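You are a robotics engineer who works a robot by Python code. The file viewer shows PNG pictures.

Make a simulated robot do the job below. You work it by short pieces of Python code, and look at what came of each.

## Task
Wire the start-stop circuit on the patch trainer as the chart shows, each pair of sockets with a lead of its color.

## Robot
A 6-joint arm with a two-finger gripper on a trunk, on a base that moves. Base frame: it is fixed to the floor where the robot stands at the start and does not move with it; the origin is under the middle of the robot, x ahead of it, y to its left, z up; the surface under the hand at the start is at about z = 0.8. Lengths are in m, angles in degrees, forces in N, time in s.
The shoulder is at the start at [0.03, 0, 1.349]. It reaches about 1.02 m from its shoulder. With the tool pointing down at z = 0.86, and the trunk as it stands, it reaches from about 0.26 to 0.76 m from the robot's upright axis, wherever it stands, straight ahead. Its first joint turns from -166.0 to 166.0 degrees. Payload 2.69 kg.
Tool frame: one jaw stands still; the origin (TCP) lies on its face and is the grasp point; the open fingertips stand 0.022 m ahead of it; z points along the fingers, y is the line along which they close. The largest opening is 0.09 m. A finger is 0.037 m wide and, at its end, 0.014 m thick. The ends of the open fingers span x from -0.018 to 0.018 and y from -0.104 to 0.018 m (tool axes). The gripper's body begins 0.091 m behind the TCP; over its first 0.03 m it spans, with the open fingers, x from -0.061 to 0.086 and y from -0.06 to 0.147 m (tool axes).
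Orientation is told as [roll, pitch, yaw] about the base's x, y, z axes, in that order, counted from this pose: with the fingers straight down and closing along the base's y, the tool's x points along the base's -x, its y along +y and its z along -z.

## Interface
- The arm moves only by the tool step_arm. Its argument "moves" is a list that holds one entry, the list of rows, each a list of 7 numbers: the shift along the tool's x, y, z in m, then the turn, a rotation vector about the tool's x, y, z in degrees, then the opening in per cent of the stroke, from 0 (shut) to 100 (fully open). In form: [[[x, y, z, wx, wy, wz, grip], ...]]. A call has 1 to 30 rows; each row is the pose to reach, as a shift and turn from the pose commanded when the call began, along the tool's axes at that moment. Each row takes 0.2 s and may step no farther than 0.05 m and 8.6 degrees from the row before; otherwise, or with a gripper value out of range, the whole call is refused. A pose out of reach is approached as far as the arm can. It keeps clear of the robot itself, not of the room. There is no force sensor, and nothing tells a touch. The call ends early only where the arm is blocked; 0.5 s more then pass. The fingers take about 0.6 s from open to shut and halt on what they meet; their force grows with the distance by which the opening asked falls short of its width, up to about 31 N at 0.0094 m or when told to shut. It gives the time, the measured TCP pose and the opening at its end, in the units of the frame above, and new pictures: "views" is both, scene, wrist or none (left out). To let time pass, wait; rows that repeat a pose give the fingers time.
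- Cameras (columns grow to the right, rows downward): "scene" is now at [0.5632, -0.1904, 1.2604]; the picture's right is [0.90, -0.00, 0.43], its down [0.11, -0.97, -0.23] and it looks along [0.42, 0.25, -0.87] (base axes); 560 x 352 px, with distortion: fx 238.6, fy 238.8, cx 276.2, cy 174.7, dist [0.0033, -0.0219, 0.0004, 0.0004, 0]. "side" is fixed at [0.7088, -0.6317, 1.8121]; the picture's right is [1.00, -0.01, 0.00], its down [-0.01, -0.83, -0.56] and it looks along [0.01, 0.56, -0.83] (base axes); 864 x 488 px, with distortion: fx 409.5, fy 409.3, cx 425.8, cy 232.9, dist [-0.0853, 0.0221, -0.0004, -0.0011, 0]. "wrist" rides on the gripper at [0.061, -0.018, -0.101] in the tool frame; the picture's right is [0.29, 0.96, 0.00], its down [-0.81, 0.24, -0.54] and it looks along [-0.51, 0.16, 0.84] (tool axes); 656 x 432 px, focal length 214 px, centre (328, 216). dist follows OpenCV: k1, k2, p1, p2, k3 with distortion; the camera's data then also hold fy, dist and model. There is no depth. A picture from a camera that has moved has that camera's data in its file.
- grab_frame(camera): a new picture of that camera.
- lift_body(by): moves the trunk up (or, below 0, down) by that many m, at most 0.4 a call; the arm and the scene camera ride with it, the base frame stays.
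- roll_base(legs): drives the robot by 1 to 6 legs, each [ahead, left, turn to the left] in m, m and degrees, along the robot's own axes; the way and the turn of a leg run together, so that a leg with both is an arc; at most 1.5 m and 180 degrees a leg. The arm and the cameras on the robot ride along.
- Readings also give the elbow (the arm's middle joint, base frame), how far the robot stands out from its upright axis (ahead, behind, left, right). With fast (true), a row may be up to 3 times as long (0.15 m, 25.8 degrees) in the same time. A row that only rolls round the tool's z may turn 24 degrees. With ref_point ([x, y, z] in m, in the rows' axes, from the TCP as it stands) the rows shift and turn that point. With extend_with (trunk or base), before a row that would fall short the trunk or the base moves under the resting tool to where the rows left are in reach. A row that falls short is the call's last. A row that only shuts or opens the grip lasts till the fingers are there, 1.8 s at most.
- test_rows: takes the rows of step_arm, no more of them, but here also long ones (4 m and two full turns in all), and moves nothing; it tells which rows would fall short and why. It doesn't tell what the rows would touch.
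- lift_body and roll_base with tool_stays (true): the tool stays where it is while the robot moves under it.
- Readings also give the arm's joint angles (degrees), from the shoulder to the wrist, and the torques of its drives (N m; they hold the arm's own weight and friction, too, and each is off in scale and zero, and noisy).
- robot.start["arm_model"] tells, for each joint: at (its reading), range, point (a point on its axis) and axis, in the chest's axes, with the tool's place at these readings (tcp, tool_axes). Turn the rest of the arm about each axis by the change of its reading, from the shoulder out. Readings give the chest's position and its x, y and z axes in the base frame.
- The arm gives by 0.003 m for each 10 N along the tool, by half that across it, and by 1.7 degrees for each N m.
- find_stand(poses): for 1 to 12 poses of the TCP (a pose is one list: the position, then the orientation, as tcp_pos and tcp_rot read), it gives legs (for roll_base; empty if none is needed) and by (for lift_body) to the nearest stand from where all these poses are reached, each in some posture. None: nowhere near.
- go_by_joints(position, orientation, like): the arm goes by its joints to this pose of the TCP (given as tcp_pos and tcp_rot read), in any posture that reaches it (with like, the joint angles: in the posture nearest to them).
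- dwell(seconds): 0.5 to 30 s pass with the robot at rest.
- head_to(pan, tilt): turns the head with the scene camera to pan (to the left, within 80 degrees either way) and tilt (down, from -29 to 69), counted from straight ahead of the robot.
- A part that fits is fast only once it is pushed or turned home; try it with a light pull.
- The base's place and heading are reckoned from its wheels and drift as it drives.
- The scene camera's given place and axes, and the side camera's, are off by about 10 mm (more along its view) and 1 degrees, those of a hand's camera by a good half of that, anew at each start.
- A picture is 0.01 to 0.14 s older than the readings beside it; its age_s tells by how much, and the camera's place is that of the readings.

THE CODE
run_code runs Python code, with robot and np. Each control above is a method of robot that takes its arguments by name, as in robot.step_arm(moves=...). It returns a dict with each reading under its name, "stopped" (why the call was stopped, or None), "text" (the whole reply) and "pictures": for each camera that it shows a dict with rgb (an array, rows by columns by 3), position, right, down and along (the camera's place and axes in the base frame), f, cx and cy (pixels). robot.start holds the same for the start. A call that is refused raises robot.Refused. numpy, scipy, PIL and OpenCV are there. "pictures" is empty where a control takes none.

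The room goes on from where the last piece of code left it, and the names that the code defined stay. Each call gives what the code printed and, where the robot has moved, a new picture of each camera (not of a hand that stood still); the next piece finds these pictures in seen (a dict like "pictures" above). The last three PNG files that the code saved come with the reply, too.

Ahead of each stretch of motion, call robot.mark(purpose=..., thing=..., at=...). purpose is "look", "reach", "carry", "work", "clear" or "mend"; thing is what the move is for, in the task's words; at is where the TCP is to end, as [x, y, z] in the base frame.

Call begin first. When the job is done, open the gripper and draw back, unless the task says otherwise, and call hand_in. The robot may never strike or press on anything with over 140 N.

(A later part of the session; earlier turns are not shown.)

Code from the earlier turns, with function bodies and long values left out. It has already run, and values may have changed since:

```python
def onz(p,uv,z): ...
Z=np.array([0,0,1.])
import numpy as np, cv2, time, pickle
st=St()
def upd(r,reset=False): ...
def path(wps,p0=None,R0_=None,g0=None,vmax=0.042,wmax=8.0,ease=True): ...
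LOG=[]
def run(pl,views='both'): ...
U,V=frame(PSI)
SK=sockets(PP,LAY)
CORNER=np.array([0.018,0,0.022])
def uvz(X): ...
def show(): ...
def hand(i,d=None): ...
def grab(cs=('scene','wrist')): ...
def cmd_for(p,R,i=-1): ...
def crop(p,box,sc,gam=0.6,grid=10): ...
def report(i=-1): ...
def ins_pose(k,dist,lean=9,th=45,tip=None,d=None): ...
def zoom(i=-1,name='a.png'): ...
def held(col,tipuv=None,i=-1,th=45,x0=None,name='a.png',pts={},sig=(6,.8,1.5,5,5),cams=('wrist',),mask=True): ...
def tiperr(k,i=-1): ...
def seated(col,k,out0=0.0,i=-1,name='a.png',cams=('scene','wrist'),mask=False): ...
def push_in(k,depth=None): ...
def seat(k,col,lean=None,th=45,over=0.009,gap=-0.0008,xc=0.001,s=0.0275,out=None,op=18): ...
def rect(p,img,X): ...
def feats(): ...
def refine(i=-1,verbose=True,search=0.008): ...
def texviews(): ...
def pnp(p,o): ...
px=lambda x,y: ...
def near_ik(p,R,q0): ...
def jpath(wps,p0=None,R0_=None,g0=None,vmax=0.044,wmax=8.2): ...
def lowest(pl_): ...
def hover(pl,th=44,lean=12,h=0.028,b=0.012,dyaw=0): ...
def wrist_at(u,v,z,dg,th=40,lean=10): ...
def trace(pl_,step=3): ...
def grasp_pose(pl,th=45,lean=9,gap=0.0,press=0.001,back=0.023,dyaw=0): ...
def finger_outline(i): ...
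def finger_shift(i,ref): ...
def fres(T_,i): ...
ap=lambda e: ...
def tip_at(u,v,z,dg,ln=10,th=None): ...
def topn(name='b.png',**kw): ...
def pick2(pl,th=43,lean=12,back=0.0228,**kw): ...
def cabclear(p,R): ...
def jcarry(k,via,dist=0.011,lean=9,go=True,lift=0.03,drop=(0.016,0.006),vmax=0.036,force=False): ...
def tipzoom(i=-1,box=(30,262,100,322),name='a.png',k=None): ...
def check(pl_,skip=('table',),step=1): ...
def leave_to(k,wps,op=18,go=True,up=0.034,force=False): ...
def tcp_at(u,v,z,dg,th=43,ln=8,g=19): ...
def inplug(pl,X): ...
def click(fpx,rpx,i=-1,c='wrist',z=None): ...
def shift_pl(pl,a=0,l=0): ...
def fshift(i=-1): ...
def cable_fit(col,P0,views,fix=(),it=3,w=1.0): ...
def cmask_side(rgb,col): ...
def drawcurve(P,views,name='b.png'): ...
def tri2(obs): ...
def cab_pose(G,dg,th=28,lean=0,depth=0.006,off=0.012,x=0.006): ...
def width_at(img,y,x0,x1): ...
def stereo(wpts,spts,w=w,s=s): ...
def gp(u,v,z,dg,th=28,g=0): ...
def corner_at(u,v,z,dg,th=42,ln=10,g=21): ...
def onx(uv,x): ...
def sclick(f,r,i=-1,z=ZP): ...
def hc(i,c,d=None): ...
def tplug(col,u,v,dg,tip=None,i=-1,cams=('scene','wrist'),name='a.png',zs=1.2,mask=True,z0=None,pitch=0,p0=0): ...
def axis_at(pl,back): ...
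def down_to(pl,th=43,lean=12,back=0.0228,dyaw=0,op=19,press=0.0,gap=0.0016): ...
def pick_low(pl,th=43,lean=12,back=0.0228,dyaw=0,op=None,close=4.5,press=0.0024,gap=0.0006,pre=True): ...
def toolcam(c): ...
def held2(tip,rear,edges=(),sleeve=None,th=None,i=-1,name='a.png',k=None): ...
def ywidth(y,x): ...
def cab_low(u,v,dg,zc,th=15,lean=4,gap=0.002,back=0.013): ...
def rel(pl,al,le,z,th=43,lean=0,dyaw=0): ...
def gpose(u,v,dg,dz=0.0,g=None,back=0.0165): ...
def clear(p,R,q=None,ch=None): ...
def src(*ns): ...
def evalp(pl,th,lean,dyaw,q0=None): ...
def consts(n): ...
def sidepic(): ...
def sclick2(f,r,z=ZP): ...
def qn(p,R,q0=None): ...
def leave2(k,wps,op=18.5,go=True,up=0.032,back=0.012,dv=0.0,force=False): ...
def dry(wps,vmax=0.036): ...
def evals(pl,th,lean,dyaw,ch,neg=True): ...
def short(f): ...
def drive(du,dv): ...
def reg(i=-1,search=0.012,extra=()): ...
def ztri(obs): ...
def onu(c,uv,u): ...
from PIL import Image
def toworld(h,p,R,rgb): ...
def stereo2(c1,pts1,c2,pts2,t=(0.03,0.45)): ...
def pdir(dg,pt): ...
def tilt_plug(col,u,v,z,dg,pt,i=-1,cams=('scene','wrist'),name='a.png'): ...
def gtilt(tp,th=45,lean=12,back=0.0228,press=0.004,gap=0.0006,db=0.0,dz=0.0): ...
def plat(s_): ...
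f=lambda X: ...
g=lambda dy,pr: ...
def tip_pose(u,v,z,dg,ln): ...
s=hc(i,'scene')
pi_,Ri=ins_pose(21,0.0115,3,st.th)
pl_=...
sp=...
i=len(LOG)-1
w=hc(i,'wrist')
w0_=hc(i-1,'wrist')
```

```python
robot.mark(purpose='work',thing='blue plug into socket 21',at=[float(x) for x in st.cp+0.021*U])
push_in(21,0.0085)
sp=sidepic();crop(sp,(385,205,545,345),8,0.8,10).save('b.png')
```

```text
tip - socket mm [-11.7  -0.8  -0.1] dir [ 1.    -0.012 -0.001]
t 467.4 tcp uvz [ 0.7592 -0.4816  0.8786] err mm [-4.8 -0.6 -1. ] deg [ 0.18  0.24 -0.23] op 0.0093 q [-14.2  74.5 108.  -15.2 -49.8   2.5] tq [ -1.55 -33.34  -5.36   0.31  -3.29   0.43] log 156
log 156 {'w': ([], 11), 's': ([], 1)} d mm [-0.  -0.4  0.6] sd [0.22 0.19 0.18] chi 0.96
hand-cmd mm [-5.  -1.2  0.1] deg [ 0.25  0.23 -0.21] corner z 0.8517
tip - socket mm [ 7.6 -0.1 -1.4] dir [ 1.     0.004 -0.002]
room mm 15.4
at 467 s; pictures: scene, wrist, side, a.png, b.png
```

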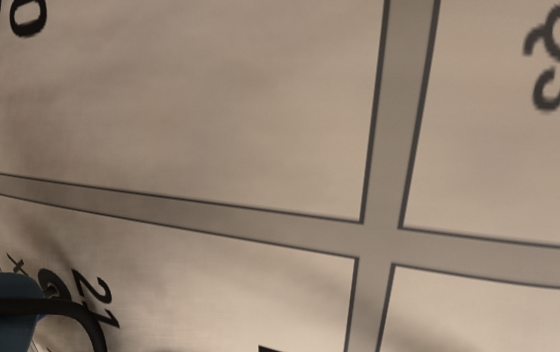

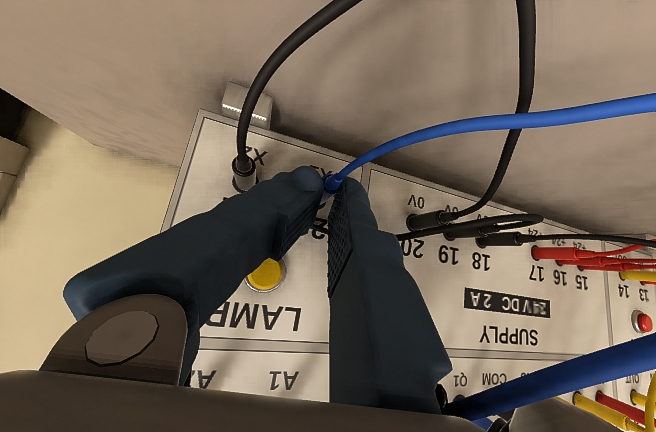

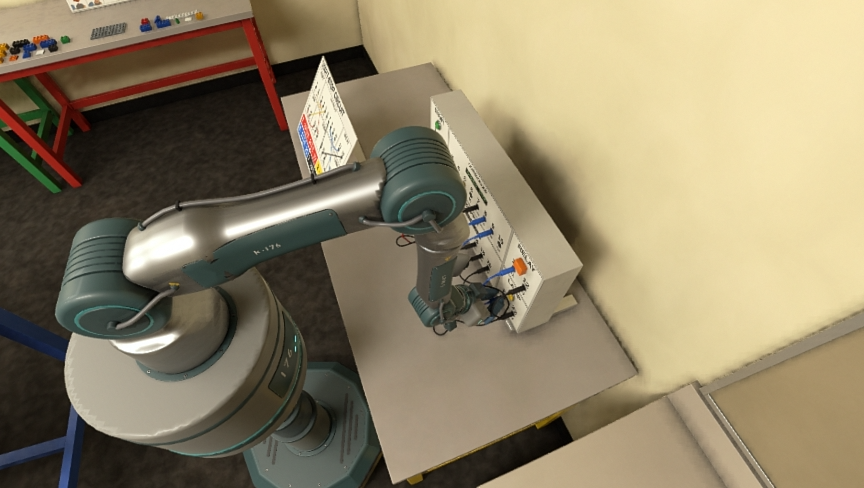

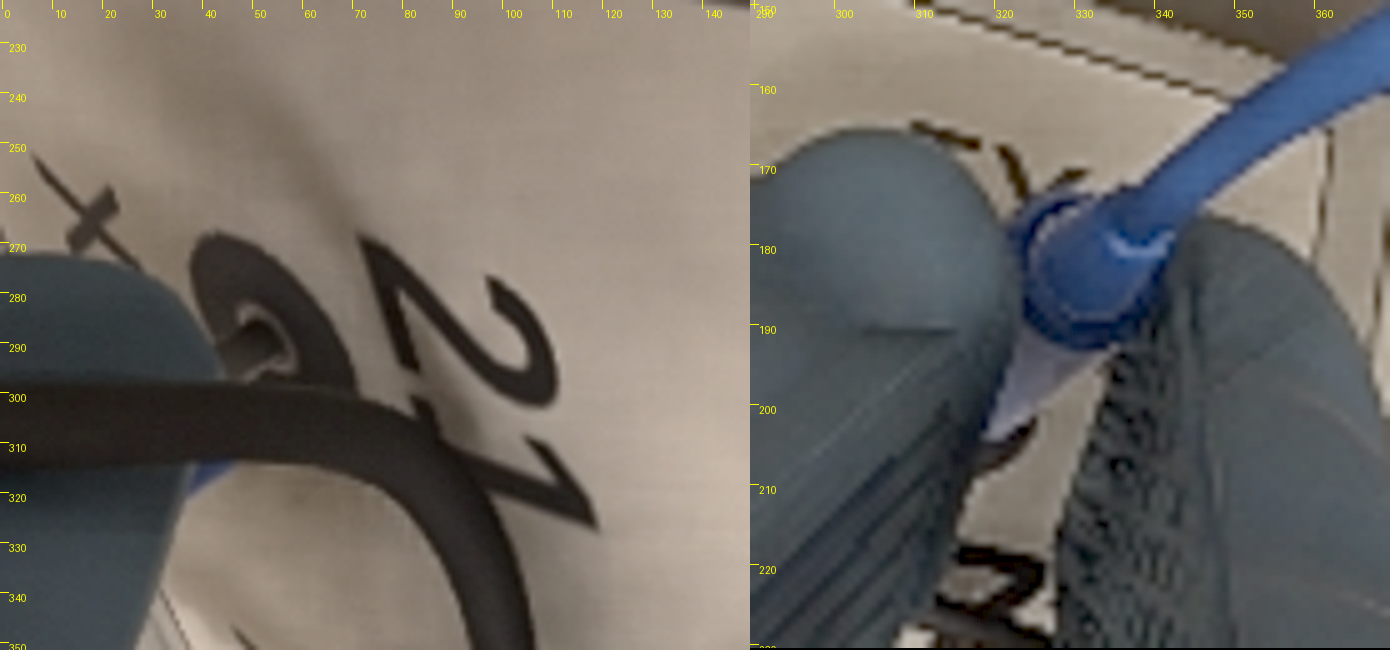

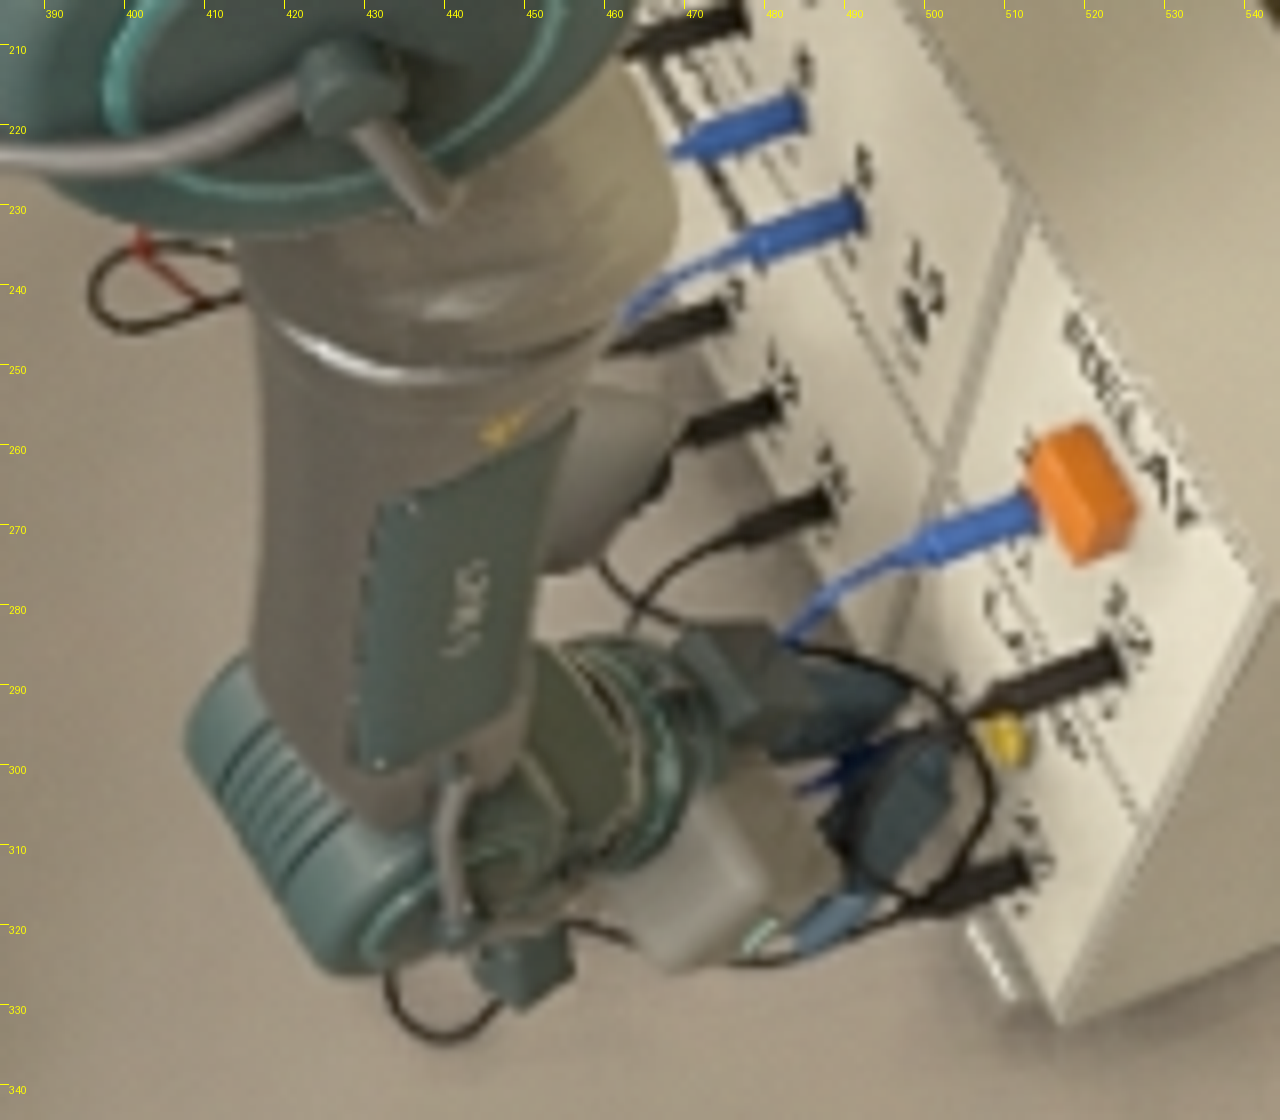

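```python
robot.mark(purpose='work',thing='press blue plug home in socket 21',at=[float(x) for x in st.cp])
seat(21,'b',lean=3,th=45,op=18)
sp=sidepic();crop(sp,(385,205,545,345),8,0.8,10).save('b.png')
```

```text
tip - socket mm [ 7.6 -0.1 -1.4] dir [ 1.     0.004 -0.002]
rows 13 clear (0.009, 'plug22', 'mfin') joint margin 40.0 max step 4.8 min|q5| 45.0 end q [-17.  76. 106.  -6. -47.   4.]
t 471.0 tcp uvz [ 0.7626 -0.4811  0.8693] err mm [-0.9 -0.3  0.2] deg [0.18 0.37 0.17] op 0.0109 q [-17.1  75.1 106.7  -6.4 -46.8   3.7] tq [ -0.54 -32.93  -4.58   0.78  -3.32   0.38] log 157
log 157 {'w': ([], 8), 's': ([], 0)} d mm [-0.5 -0.5  0.1] sd [0.24 0.23 0.17] chi 0.52
hand-cmd mm [-1.1 -0.4 -0. ] deg [0.22 0.43 0.15] corner z 0.8409
  edges {'scene': 16, 'wrist': 23} median px 0.18 sd [0.1 0.4 0.5 0.1 0.1]
socket 21 gap mm -0.2 pitch,yaw [-0.2 -1.3] off [-0.5 -0.5]
at 471 s; pictures: scene, wrist, side, a.png, b.png
```

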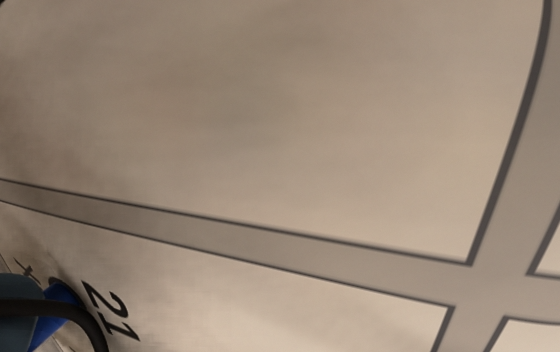

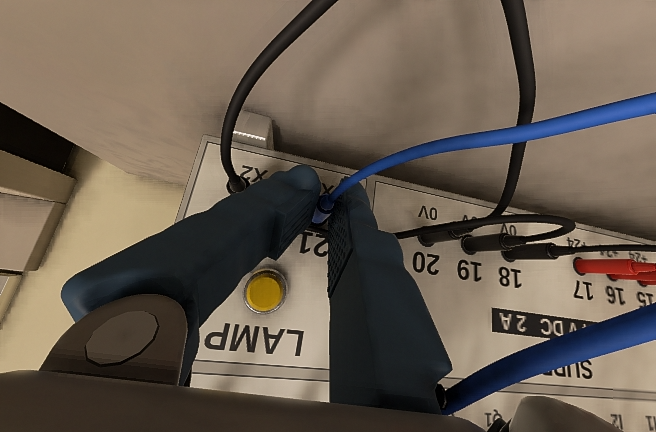

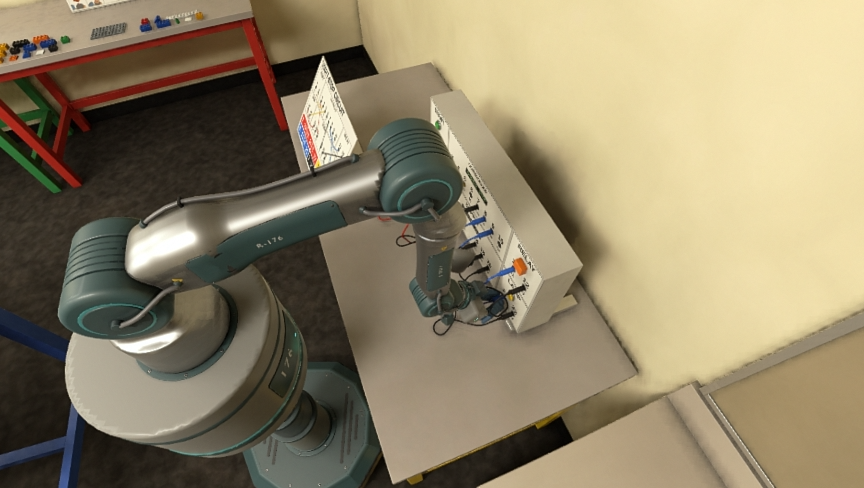

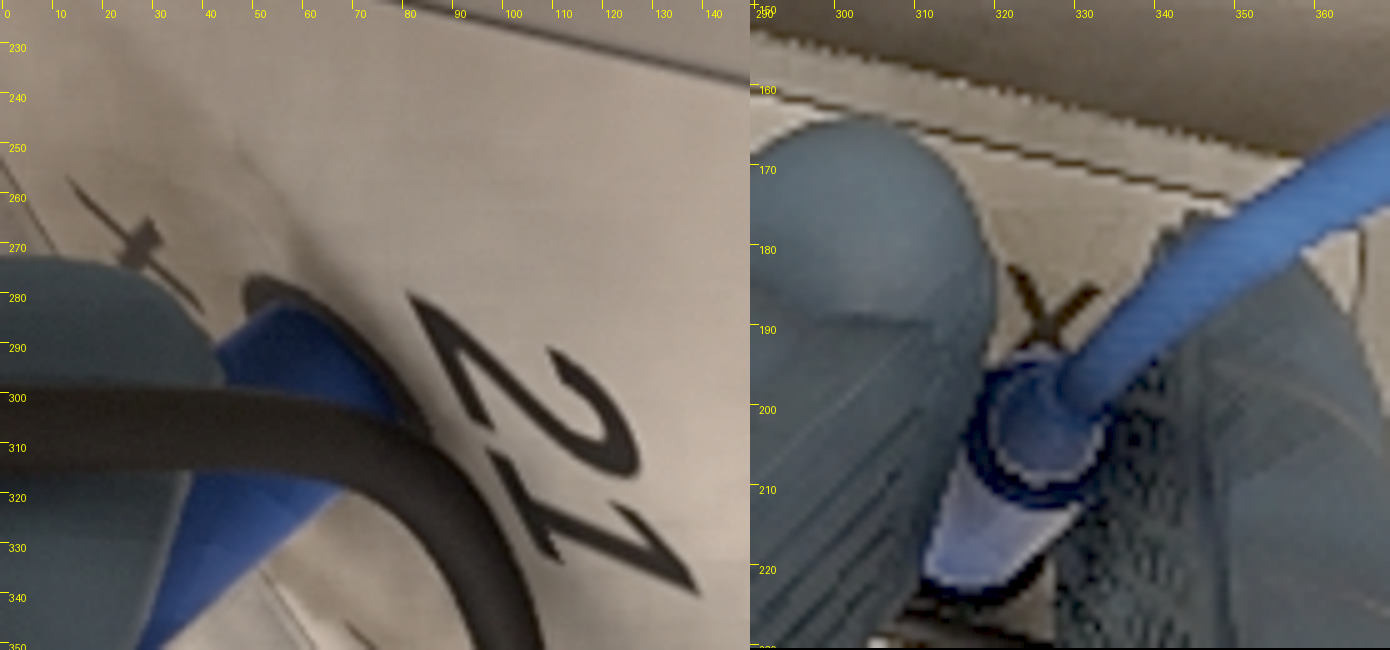

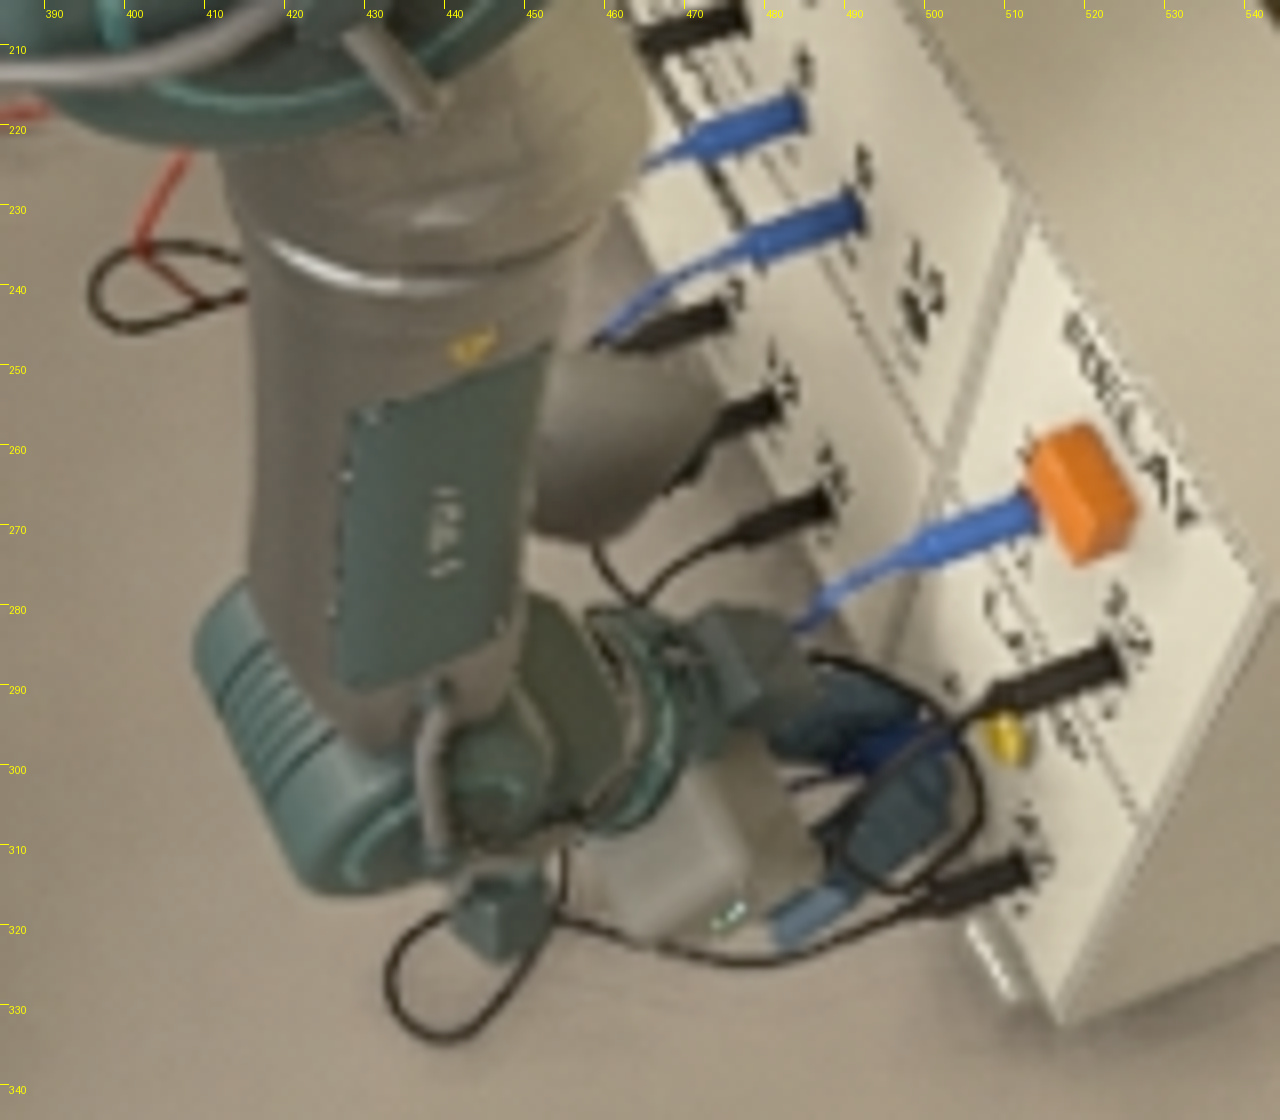

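```python
p0=st.cp.copy();R0=st.cR.copy();ly=R0[:,1];zt=R0[:,2]
rows=[(p0,R0,18),(p0+0.001*ly,R0,18)]
pA=p0+0.0015*ly-0.04*zt
wps=[(pA,R0,18),tcp_at(0.675,-0.484,0.912,0,43,3,22),tcp_at(0.603,-0.497,0.925,-3,37,3,26)]
pl_=rows+path(wps,p0=rows[-1][0],R0_=R0,g0=18,vmax=0.026,wmax=6)
ok=check(pl_[3:])
for p_,R_,g_ in pl_:
    print(uvz(p_).round(3),'low',uvz(p_+R_@CORNER).round(3),'wcam',uvz(p_+R_@np.array([.072,-.02,-.115])).round(3),'head',uvz(p_+R_@np.array([-.032,.078,-.108])).round(3))
if ok:
    robot.mark(purpose='clear',thing='blue plug in socket 21',at=[float(x) for x in pl_[-1][0]])
    run(pl_);show();refine();report()
    sp=sidepic();crop(sp,(365,195,545,345),8,0.8,10).save('b.png')
```

```text
rows 8 clear (0.041, 'plug22', 'mfin') joint margin 12.9 max step 6.0 min|q5| 50.0 end q [-13.  65. 134.  -6. -57.   2.]
[ 0.764 -0.481  0.869] low [ 0.766 -0.479  0.841] wcam [ 0.631 -0.503  0.898] head [ 0.709 -0.408  0.971]
[ 0.764 -0.48   0.869] low [ 0.766 -0.478  0.841] wcam [ 0.631 -0.502  0.898] head [ 0.709 -0.407  0.972]
[ 0.757 -0.48   0.878] low [ 0.76  -0.479  0.85 ] wcam [ 0.625 -0.502  0.908] head [ 0.702 -0.407  0.981]
[ 0.74  -0.481  0.894] low [ 0.743 -0.479  0.866] wcam [ 0.608 -0.503  0.924] head [ 0.686 -0.408  0.997]
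[ 0.719 -0.481  0.903] low [ 0.722 -0.48   0.875] wcam [ 0.587 -0.504  0.933] head [ 0.666 -0.409  1.006]
[ 0.697 -0.483  0.908] low [ 0.699 -0.481  0.88 ] wcam [ 0.565 -0.505  0.94 ] head [ 0.645 -0.41   1.012]
[ 0.674 -0.484  0.912] low [ 0.676 -0.483  0.884] wcam [ 0.543 -0.506  0.946] head [ 0.624 -0.411  1.017]
[ 0.652 -0.487  0.917] low [ 0.653 -0.485  0.888] wcam [ 0.522 -0.507  0.955] head [ 0.606 -0.414  1.023]
[ 0.63  -0.491  0.921] low [ 0.63  -0.489  0.892] wcam [ 0.5   -0.509  0.963] head [ 0.588 -0.417  1.029]
[ 0.612 -0.495  0.924] low [ 0.611 -0.493  0.895] wcam [ 0.484 -0.511  0.969] head [ 0.574 -0.421  1.033]
[ 0.603 -0.497  0.925] low [ 0.602 -0.495  0.897] wcam [ 0.475 -0.513  0.972] head [ 0.567 -0.423  1.034]
t 474.5 tcp uvz [ 0.6006 -0.4971  0.924 ] err mm [-2.4 -0.1 -1. ] deg [ -5.15 -44.85  19.18] op 0.0237 q [-14.1  65.6 134.7  -5.1 -57.4   2.1] tq [ -1.18 -25.9    0.71   0.18  -1.76   0.43] log 158
log 158 {'w': ([], 0), 's': ([], 0)} d mm [0. 0. 0.] sd [0.7 0.7 0.7] chi None
hand-cmd mm [-0.9  9.2 21.5] deg [ -2.6  -22.4    9.55] corner z 0.9197
at 475 s; pictures: scene, wrist, side, b.png
```

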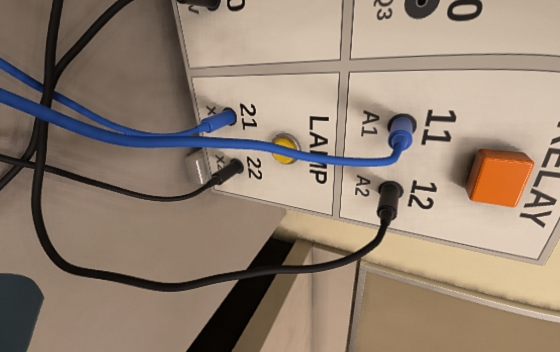

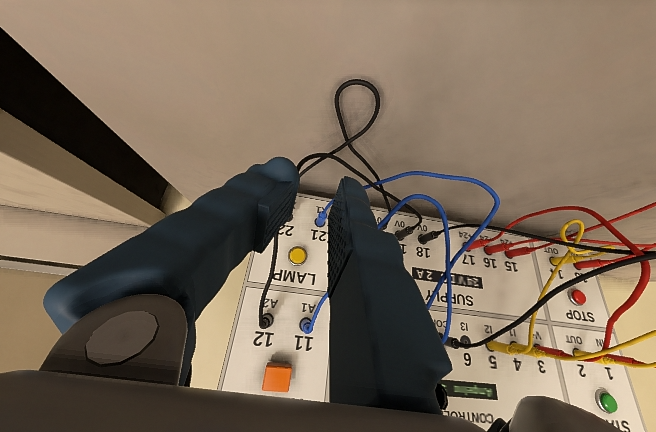

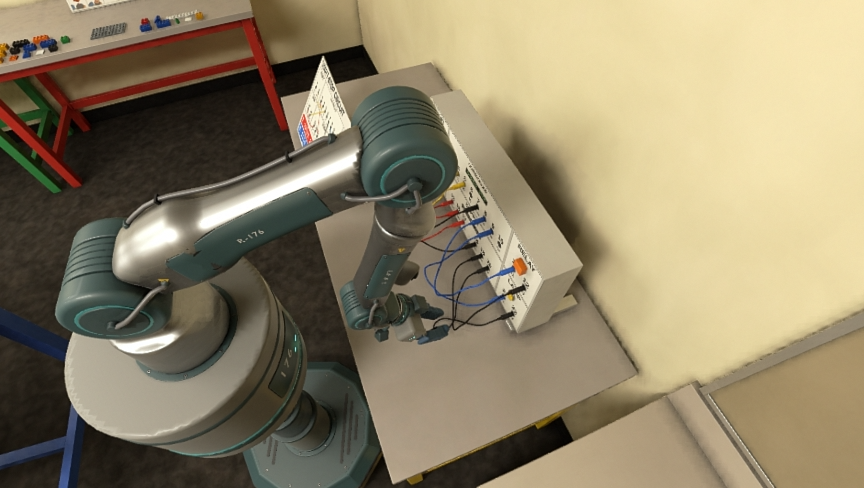

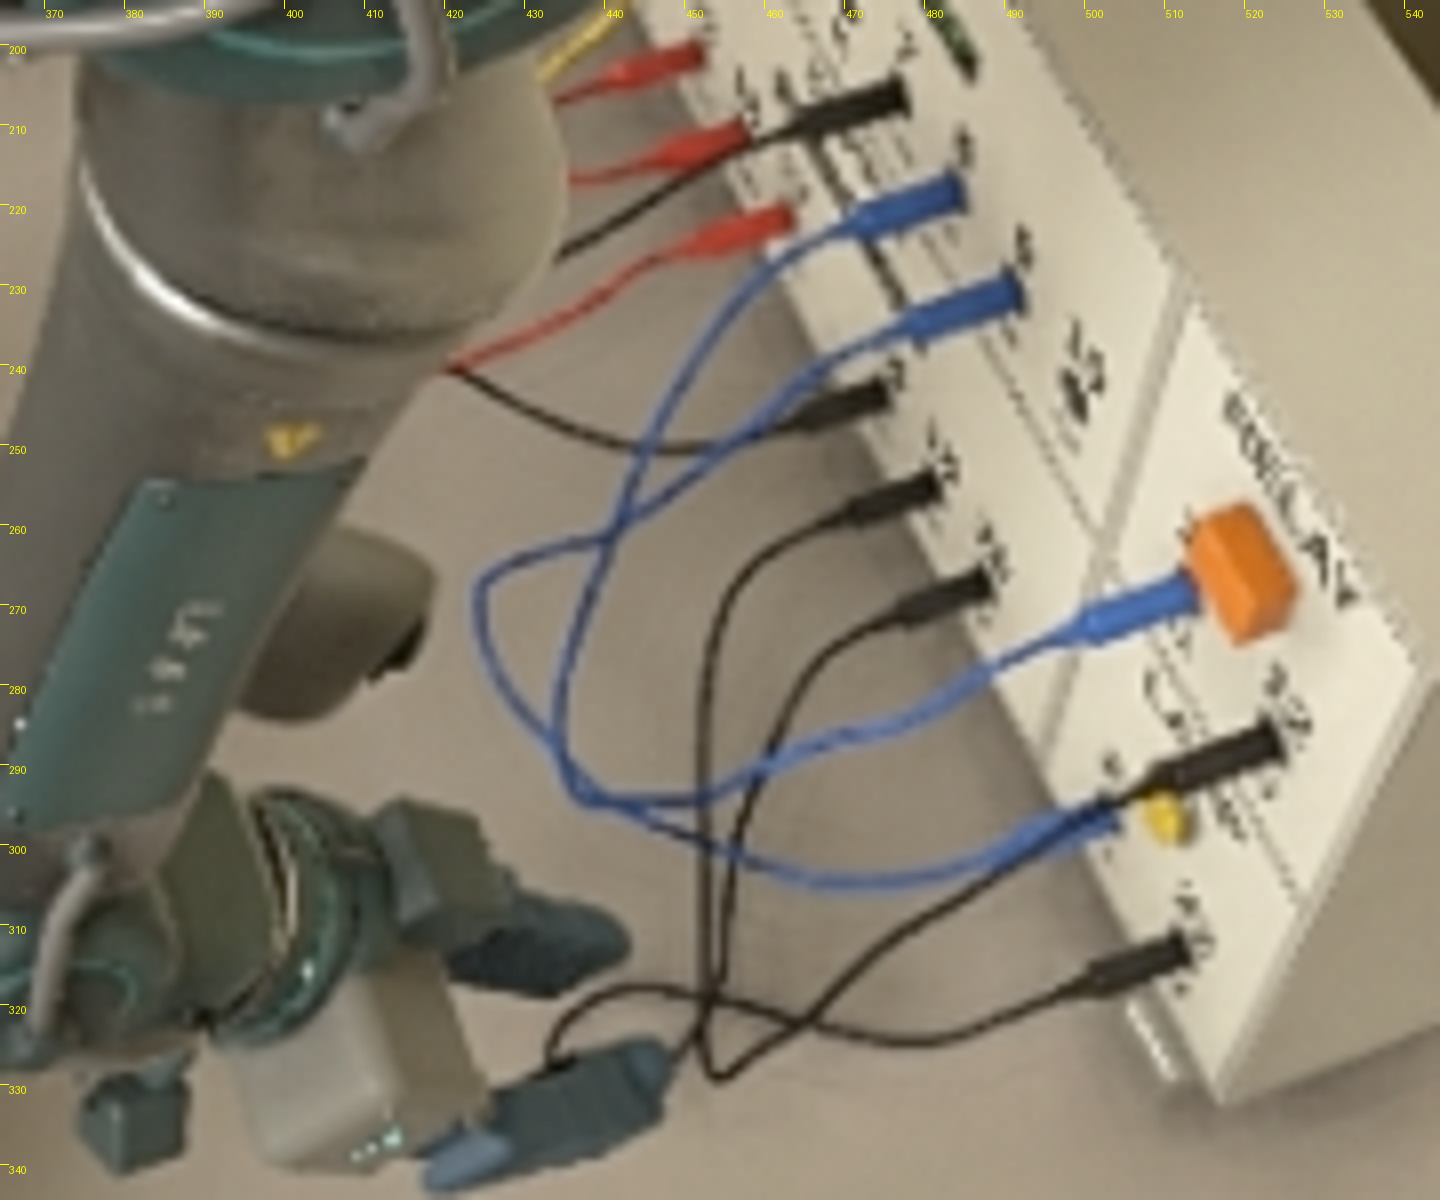

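```python
R0=np.diag([-1.,1,-1])
upd(st.r);LOG.pop();grab();show();refine();report()
print(len(LOG))
i=len(LOG)-1
w=hc(i,'wrist');s=hc(i,'scene')
crop(s,(170,0,560,260),4,0.7,20).save('b.png')
crop(w,(230,180,656,400),4,0.7,20).save('c.png')
for col,k in [('b',11),('k',12),('b',21),('k',22)]:
    try: seated(col,k,name=None)
    except Exception as e: print(k,'err',e)
```

```text
t 474.5 tcp uvz [ 0.6006 -0.4971  0.924 ] err mm [-2.4 -0.1 -1. ] deg [ 0.05  0.14 -0.16] op 0.0237 q [-14.1  65.6 134.7  -5.1 -57.4   2.1] tq [ -1.18 -25.9    0.71   0.18  -1.76   0.43] log 158
log 158 {'w': ([], 4), 's': ([], 7)} d mm [-0.2 -0.  -0.2] sd [0.25 0.28 0.33] chi 1.11
hand-cmd mm [-3.3  0.1 -0.5] deg [ 0.04  0.15 -0.1 ] corner z 0.8963
159
  edges {'scene': 49, 'wrist': 50} median px 0.42 sd [0.5 0.3 0.4 0.1 0.1]
socket 11 gap mm -1.0 pitch,yaw [ 2.6 -1.3] off [-0.8  1.2]
  edges {'scene': 58, 'wrist': 56} median px 0.23 sd [0.3 0.3 0.5 0.2 0.1]
socket 12 gap mm -0.8 pitch,yaw [-0.1  6.6] off [ 2.5 -0.4]
  edges {'scene': 68, 'wrist': 55} median px 0.2 sd [0.4 0.9 0.4 0.1 0.3]
socket 21 gap mm -3.2 pitch,yaw [3.5 0.2] off [-0.4  0.4]
  edges {'scene': 58, 'wrist': 55} median px 0.21 sd [0.4 0.9 0.6 0.2 0.2]
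socket 22 gap mm -1.2 pitch,yaw [-1.9 -1.8] off [1. 1.]
at 475 s; pictures: b.png, c.png
```

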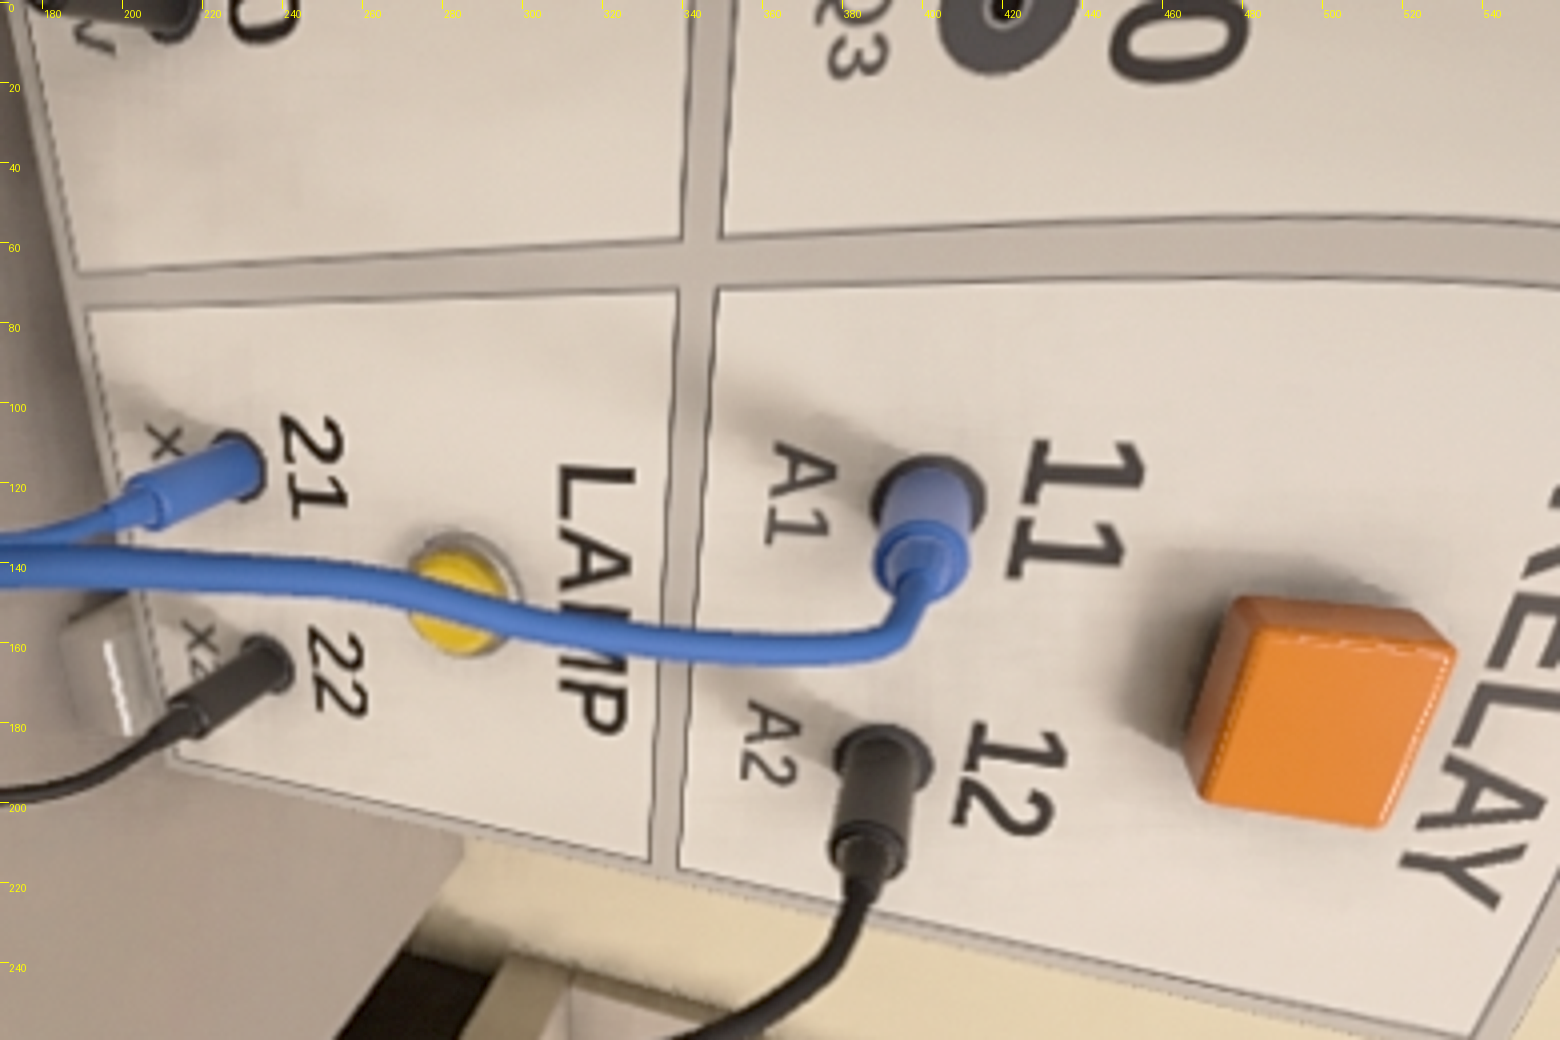

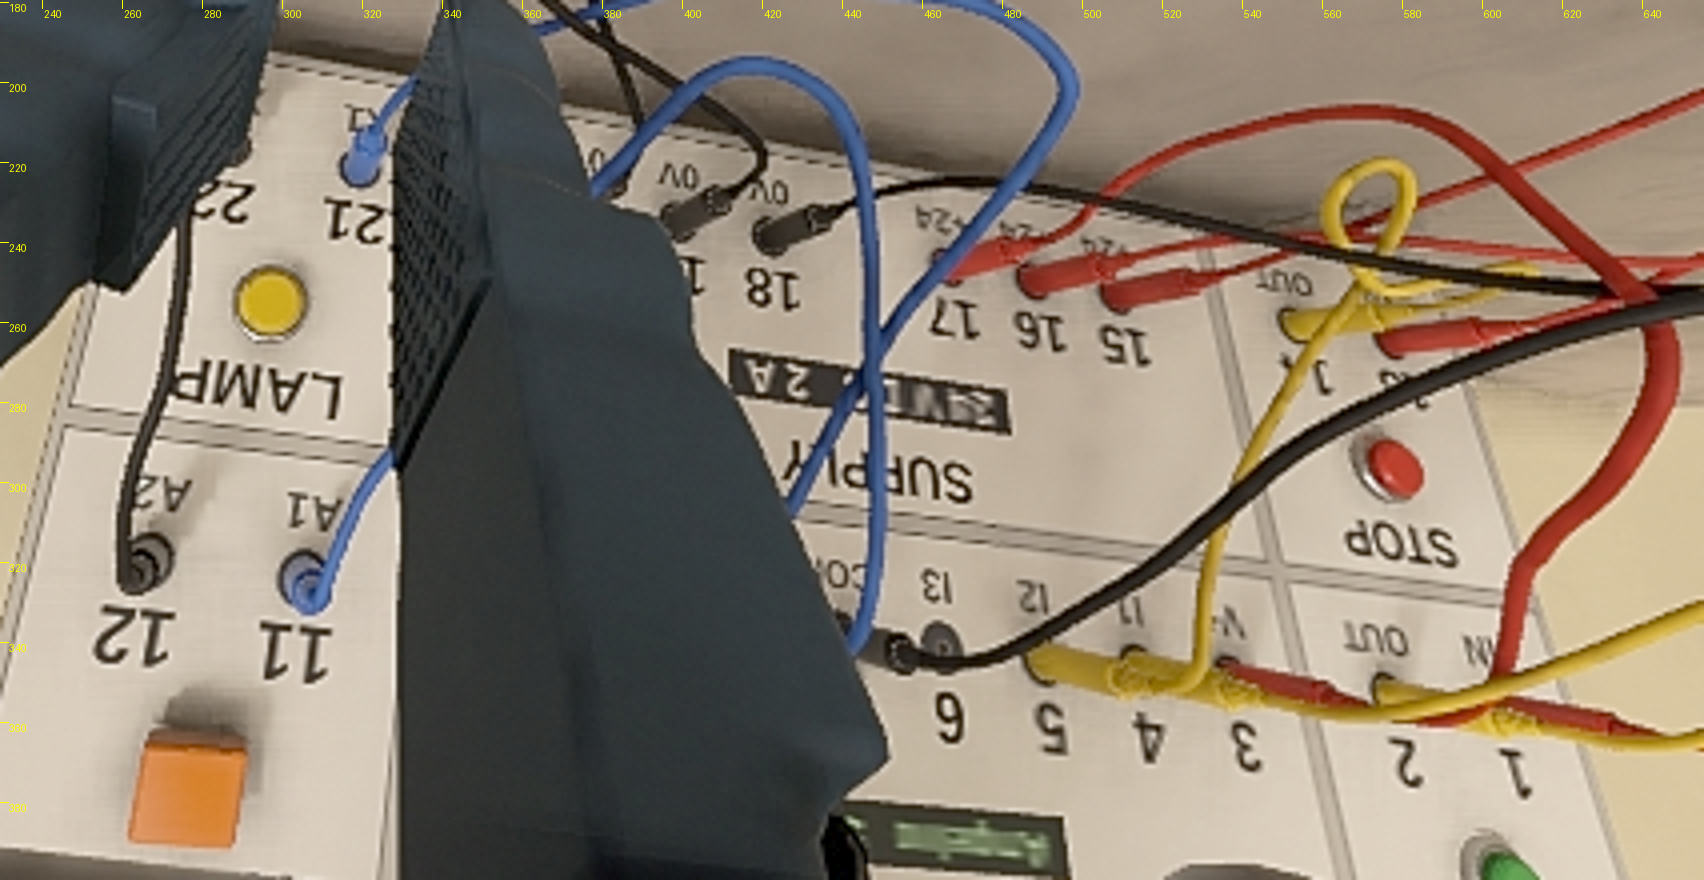

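```python
wps=[tcp_at(0.598,-0.49,1.03,-2,35,2,45),tcp_at(0.625,-0.42,1.115,0,37,0,85),tcp_at(0.66,-0.335,1.14,0,40,0,100)]
pl_=jpath(wps,vmax=0.04)
ok=check(pl_)
print([uvz(x[0]).round(3).tolist() for x in pl_])
if ok:
    robot.mark(purpose='clear',thing='patch trainer',at=[float(x) for x in pl_[-1][0]])
    run(pl_);show();refine();report()
    i=len(LOG)-1;w=hc(i,'wrist');s=hc(i,'scene')
    Image.fromarray(w['rgb']).resize((1968,1296),Image.LANCZOS).save('a.png')
    Image.fromarray(s['rgb']).resize((1680,1056),Image.LANCZOS).save('b.png')
    sp=sidepic();crop(sp,(300,70,580,350),5,0.8,20).save('c.png')
```

```text
rows 10 clear (0.052, 'chest', 'wrist') joint margin 4.1 max step 8.0 min|q5| 28.0 end q [-41.  31. 136.  29. -28. -10.]
[[0.601, -0.497, 0.944], [0.593, -0.495, 0.981], [0.593, -0.491, 1.018], [0.609, -0.485, 1.051], [0.622, -0.468, 1.082], [0.628, -0.441, 1.107], [0.624, -0.406, 1.116], [0.639, -0.373, 1.126], [0.653, -0.348, 1.135], [0.66, -0.335, 1.14]]
t 476.9 tcp uvz [ 0.6587 -0.3376  1.1397] err mm [-1.3 -2.6 -0.3] deg [-0.15  0.1  -0.38] op 0.0879 q [-41.1  30.2 136.3  29.9 -27.8 -10.4] tq [ -0.28 -21.33  -5.34   0.23  -1.93   0.31] log 159
log 159 {'w': ([6, 10], 10), 's': ([6, 10], 16)} d mm [-1.  -0.2  0.6] sd [0.18 0.24 0.21] chi 0.89
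hand-cmd mm [-2.5 -3.   1.1] deg [-0.12  0.12 -0.27] corner z 1.1127
at 477 s; pictures: scene, wrist, side, a.png, b.png, c.png
```

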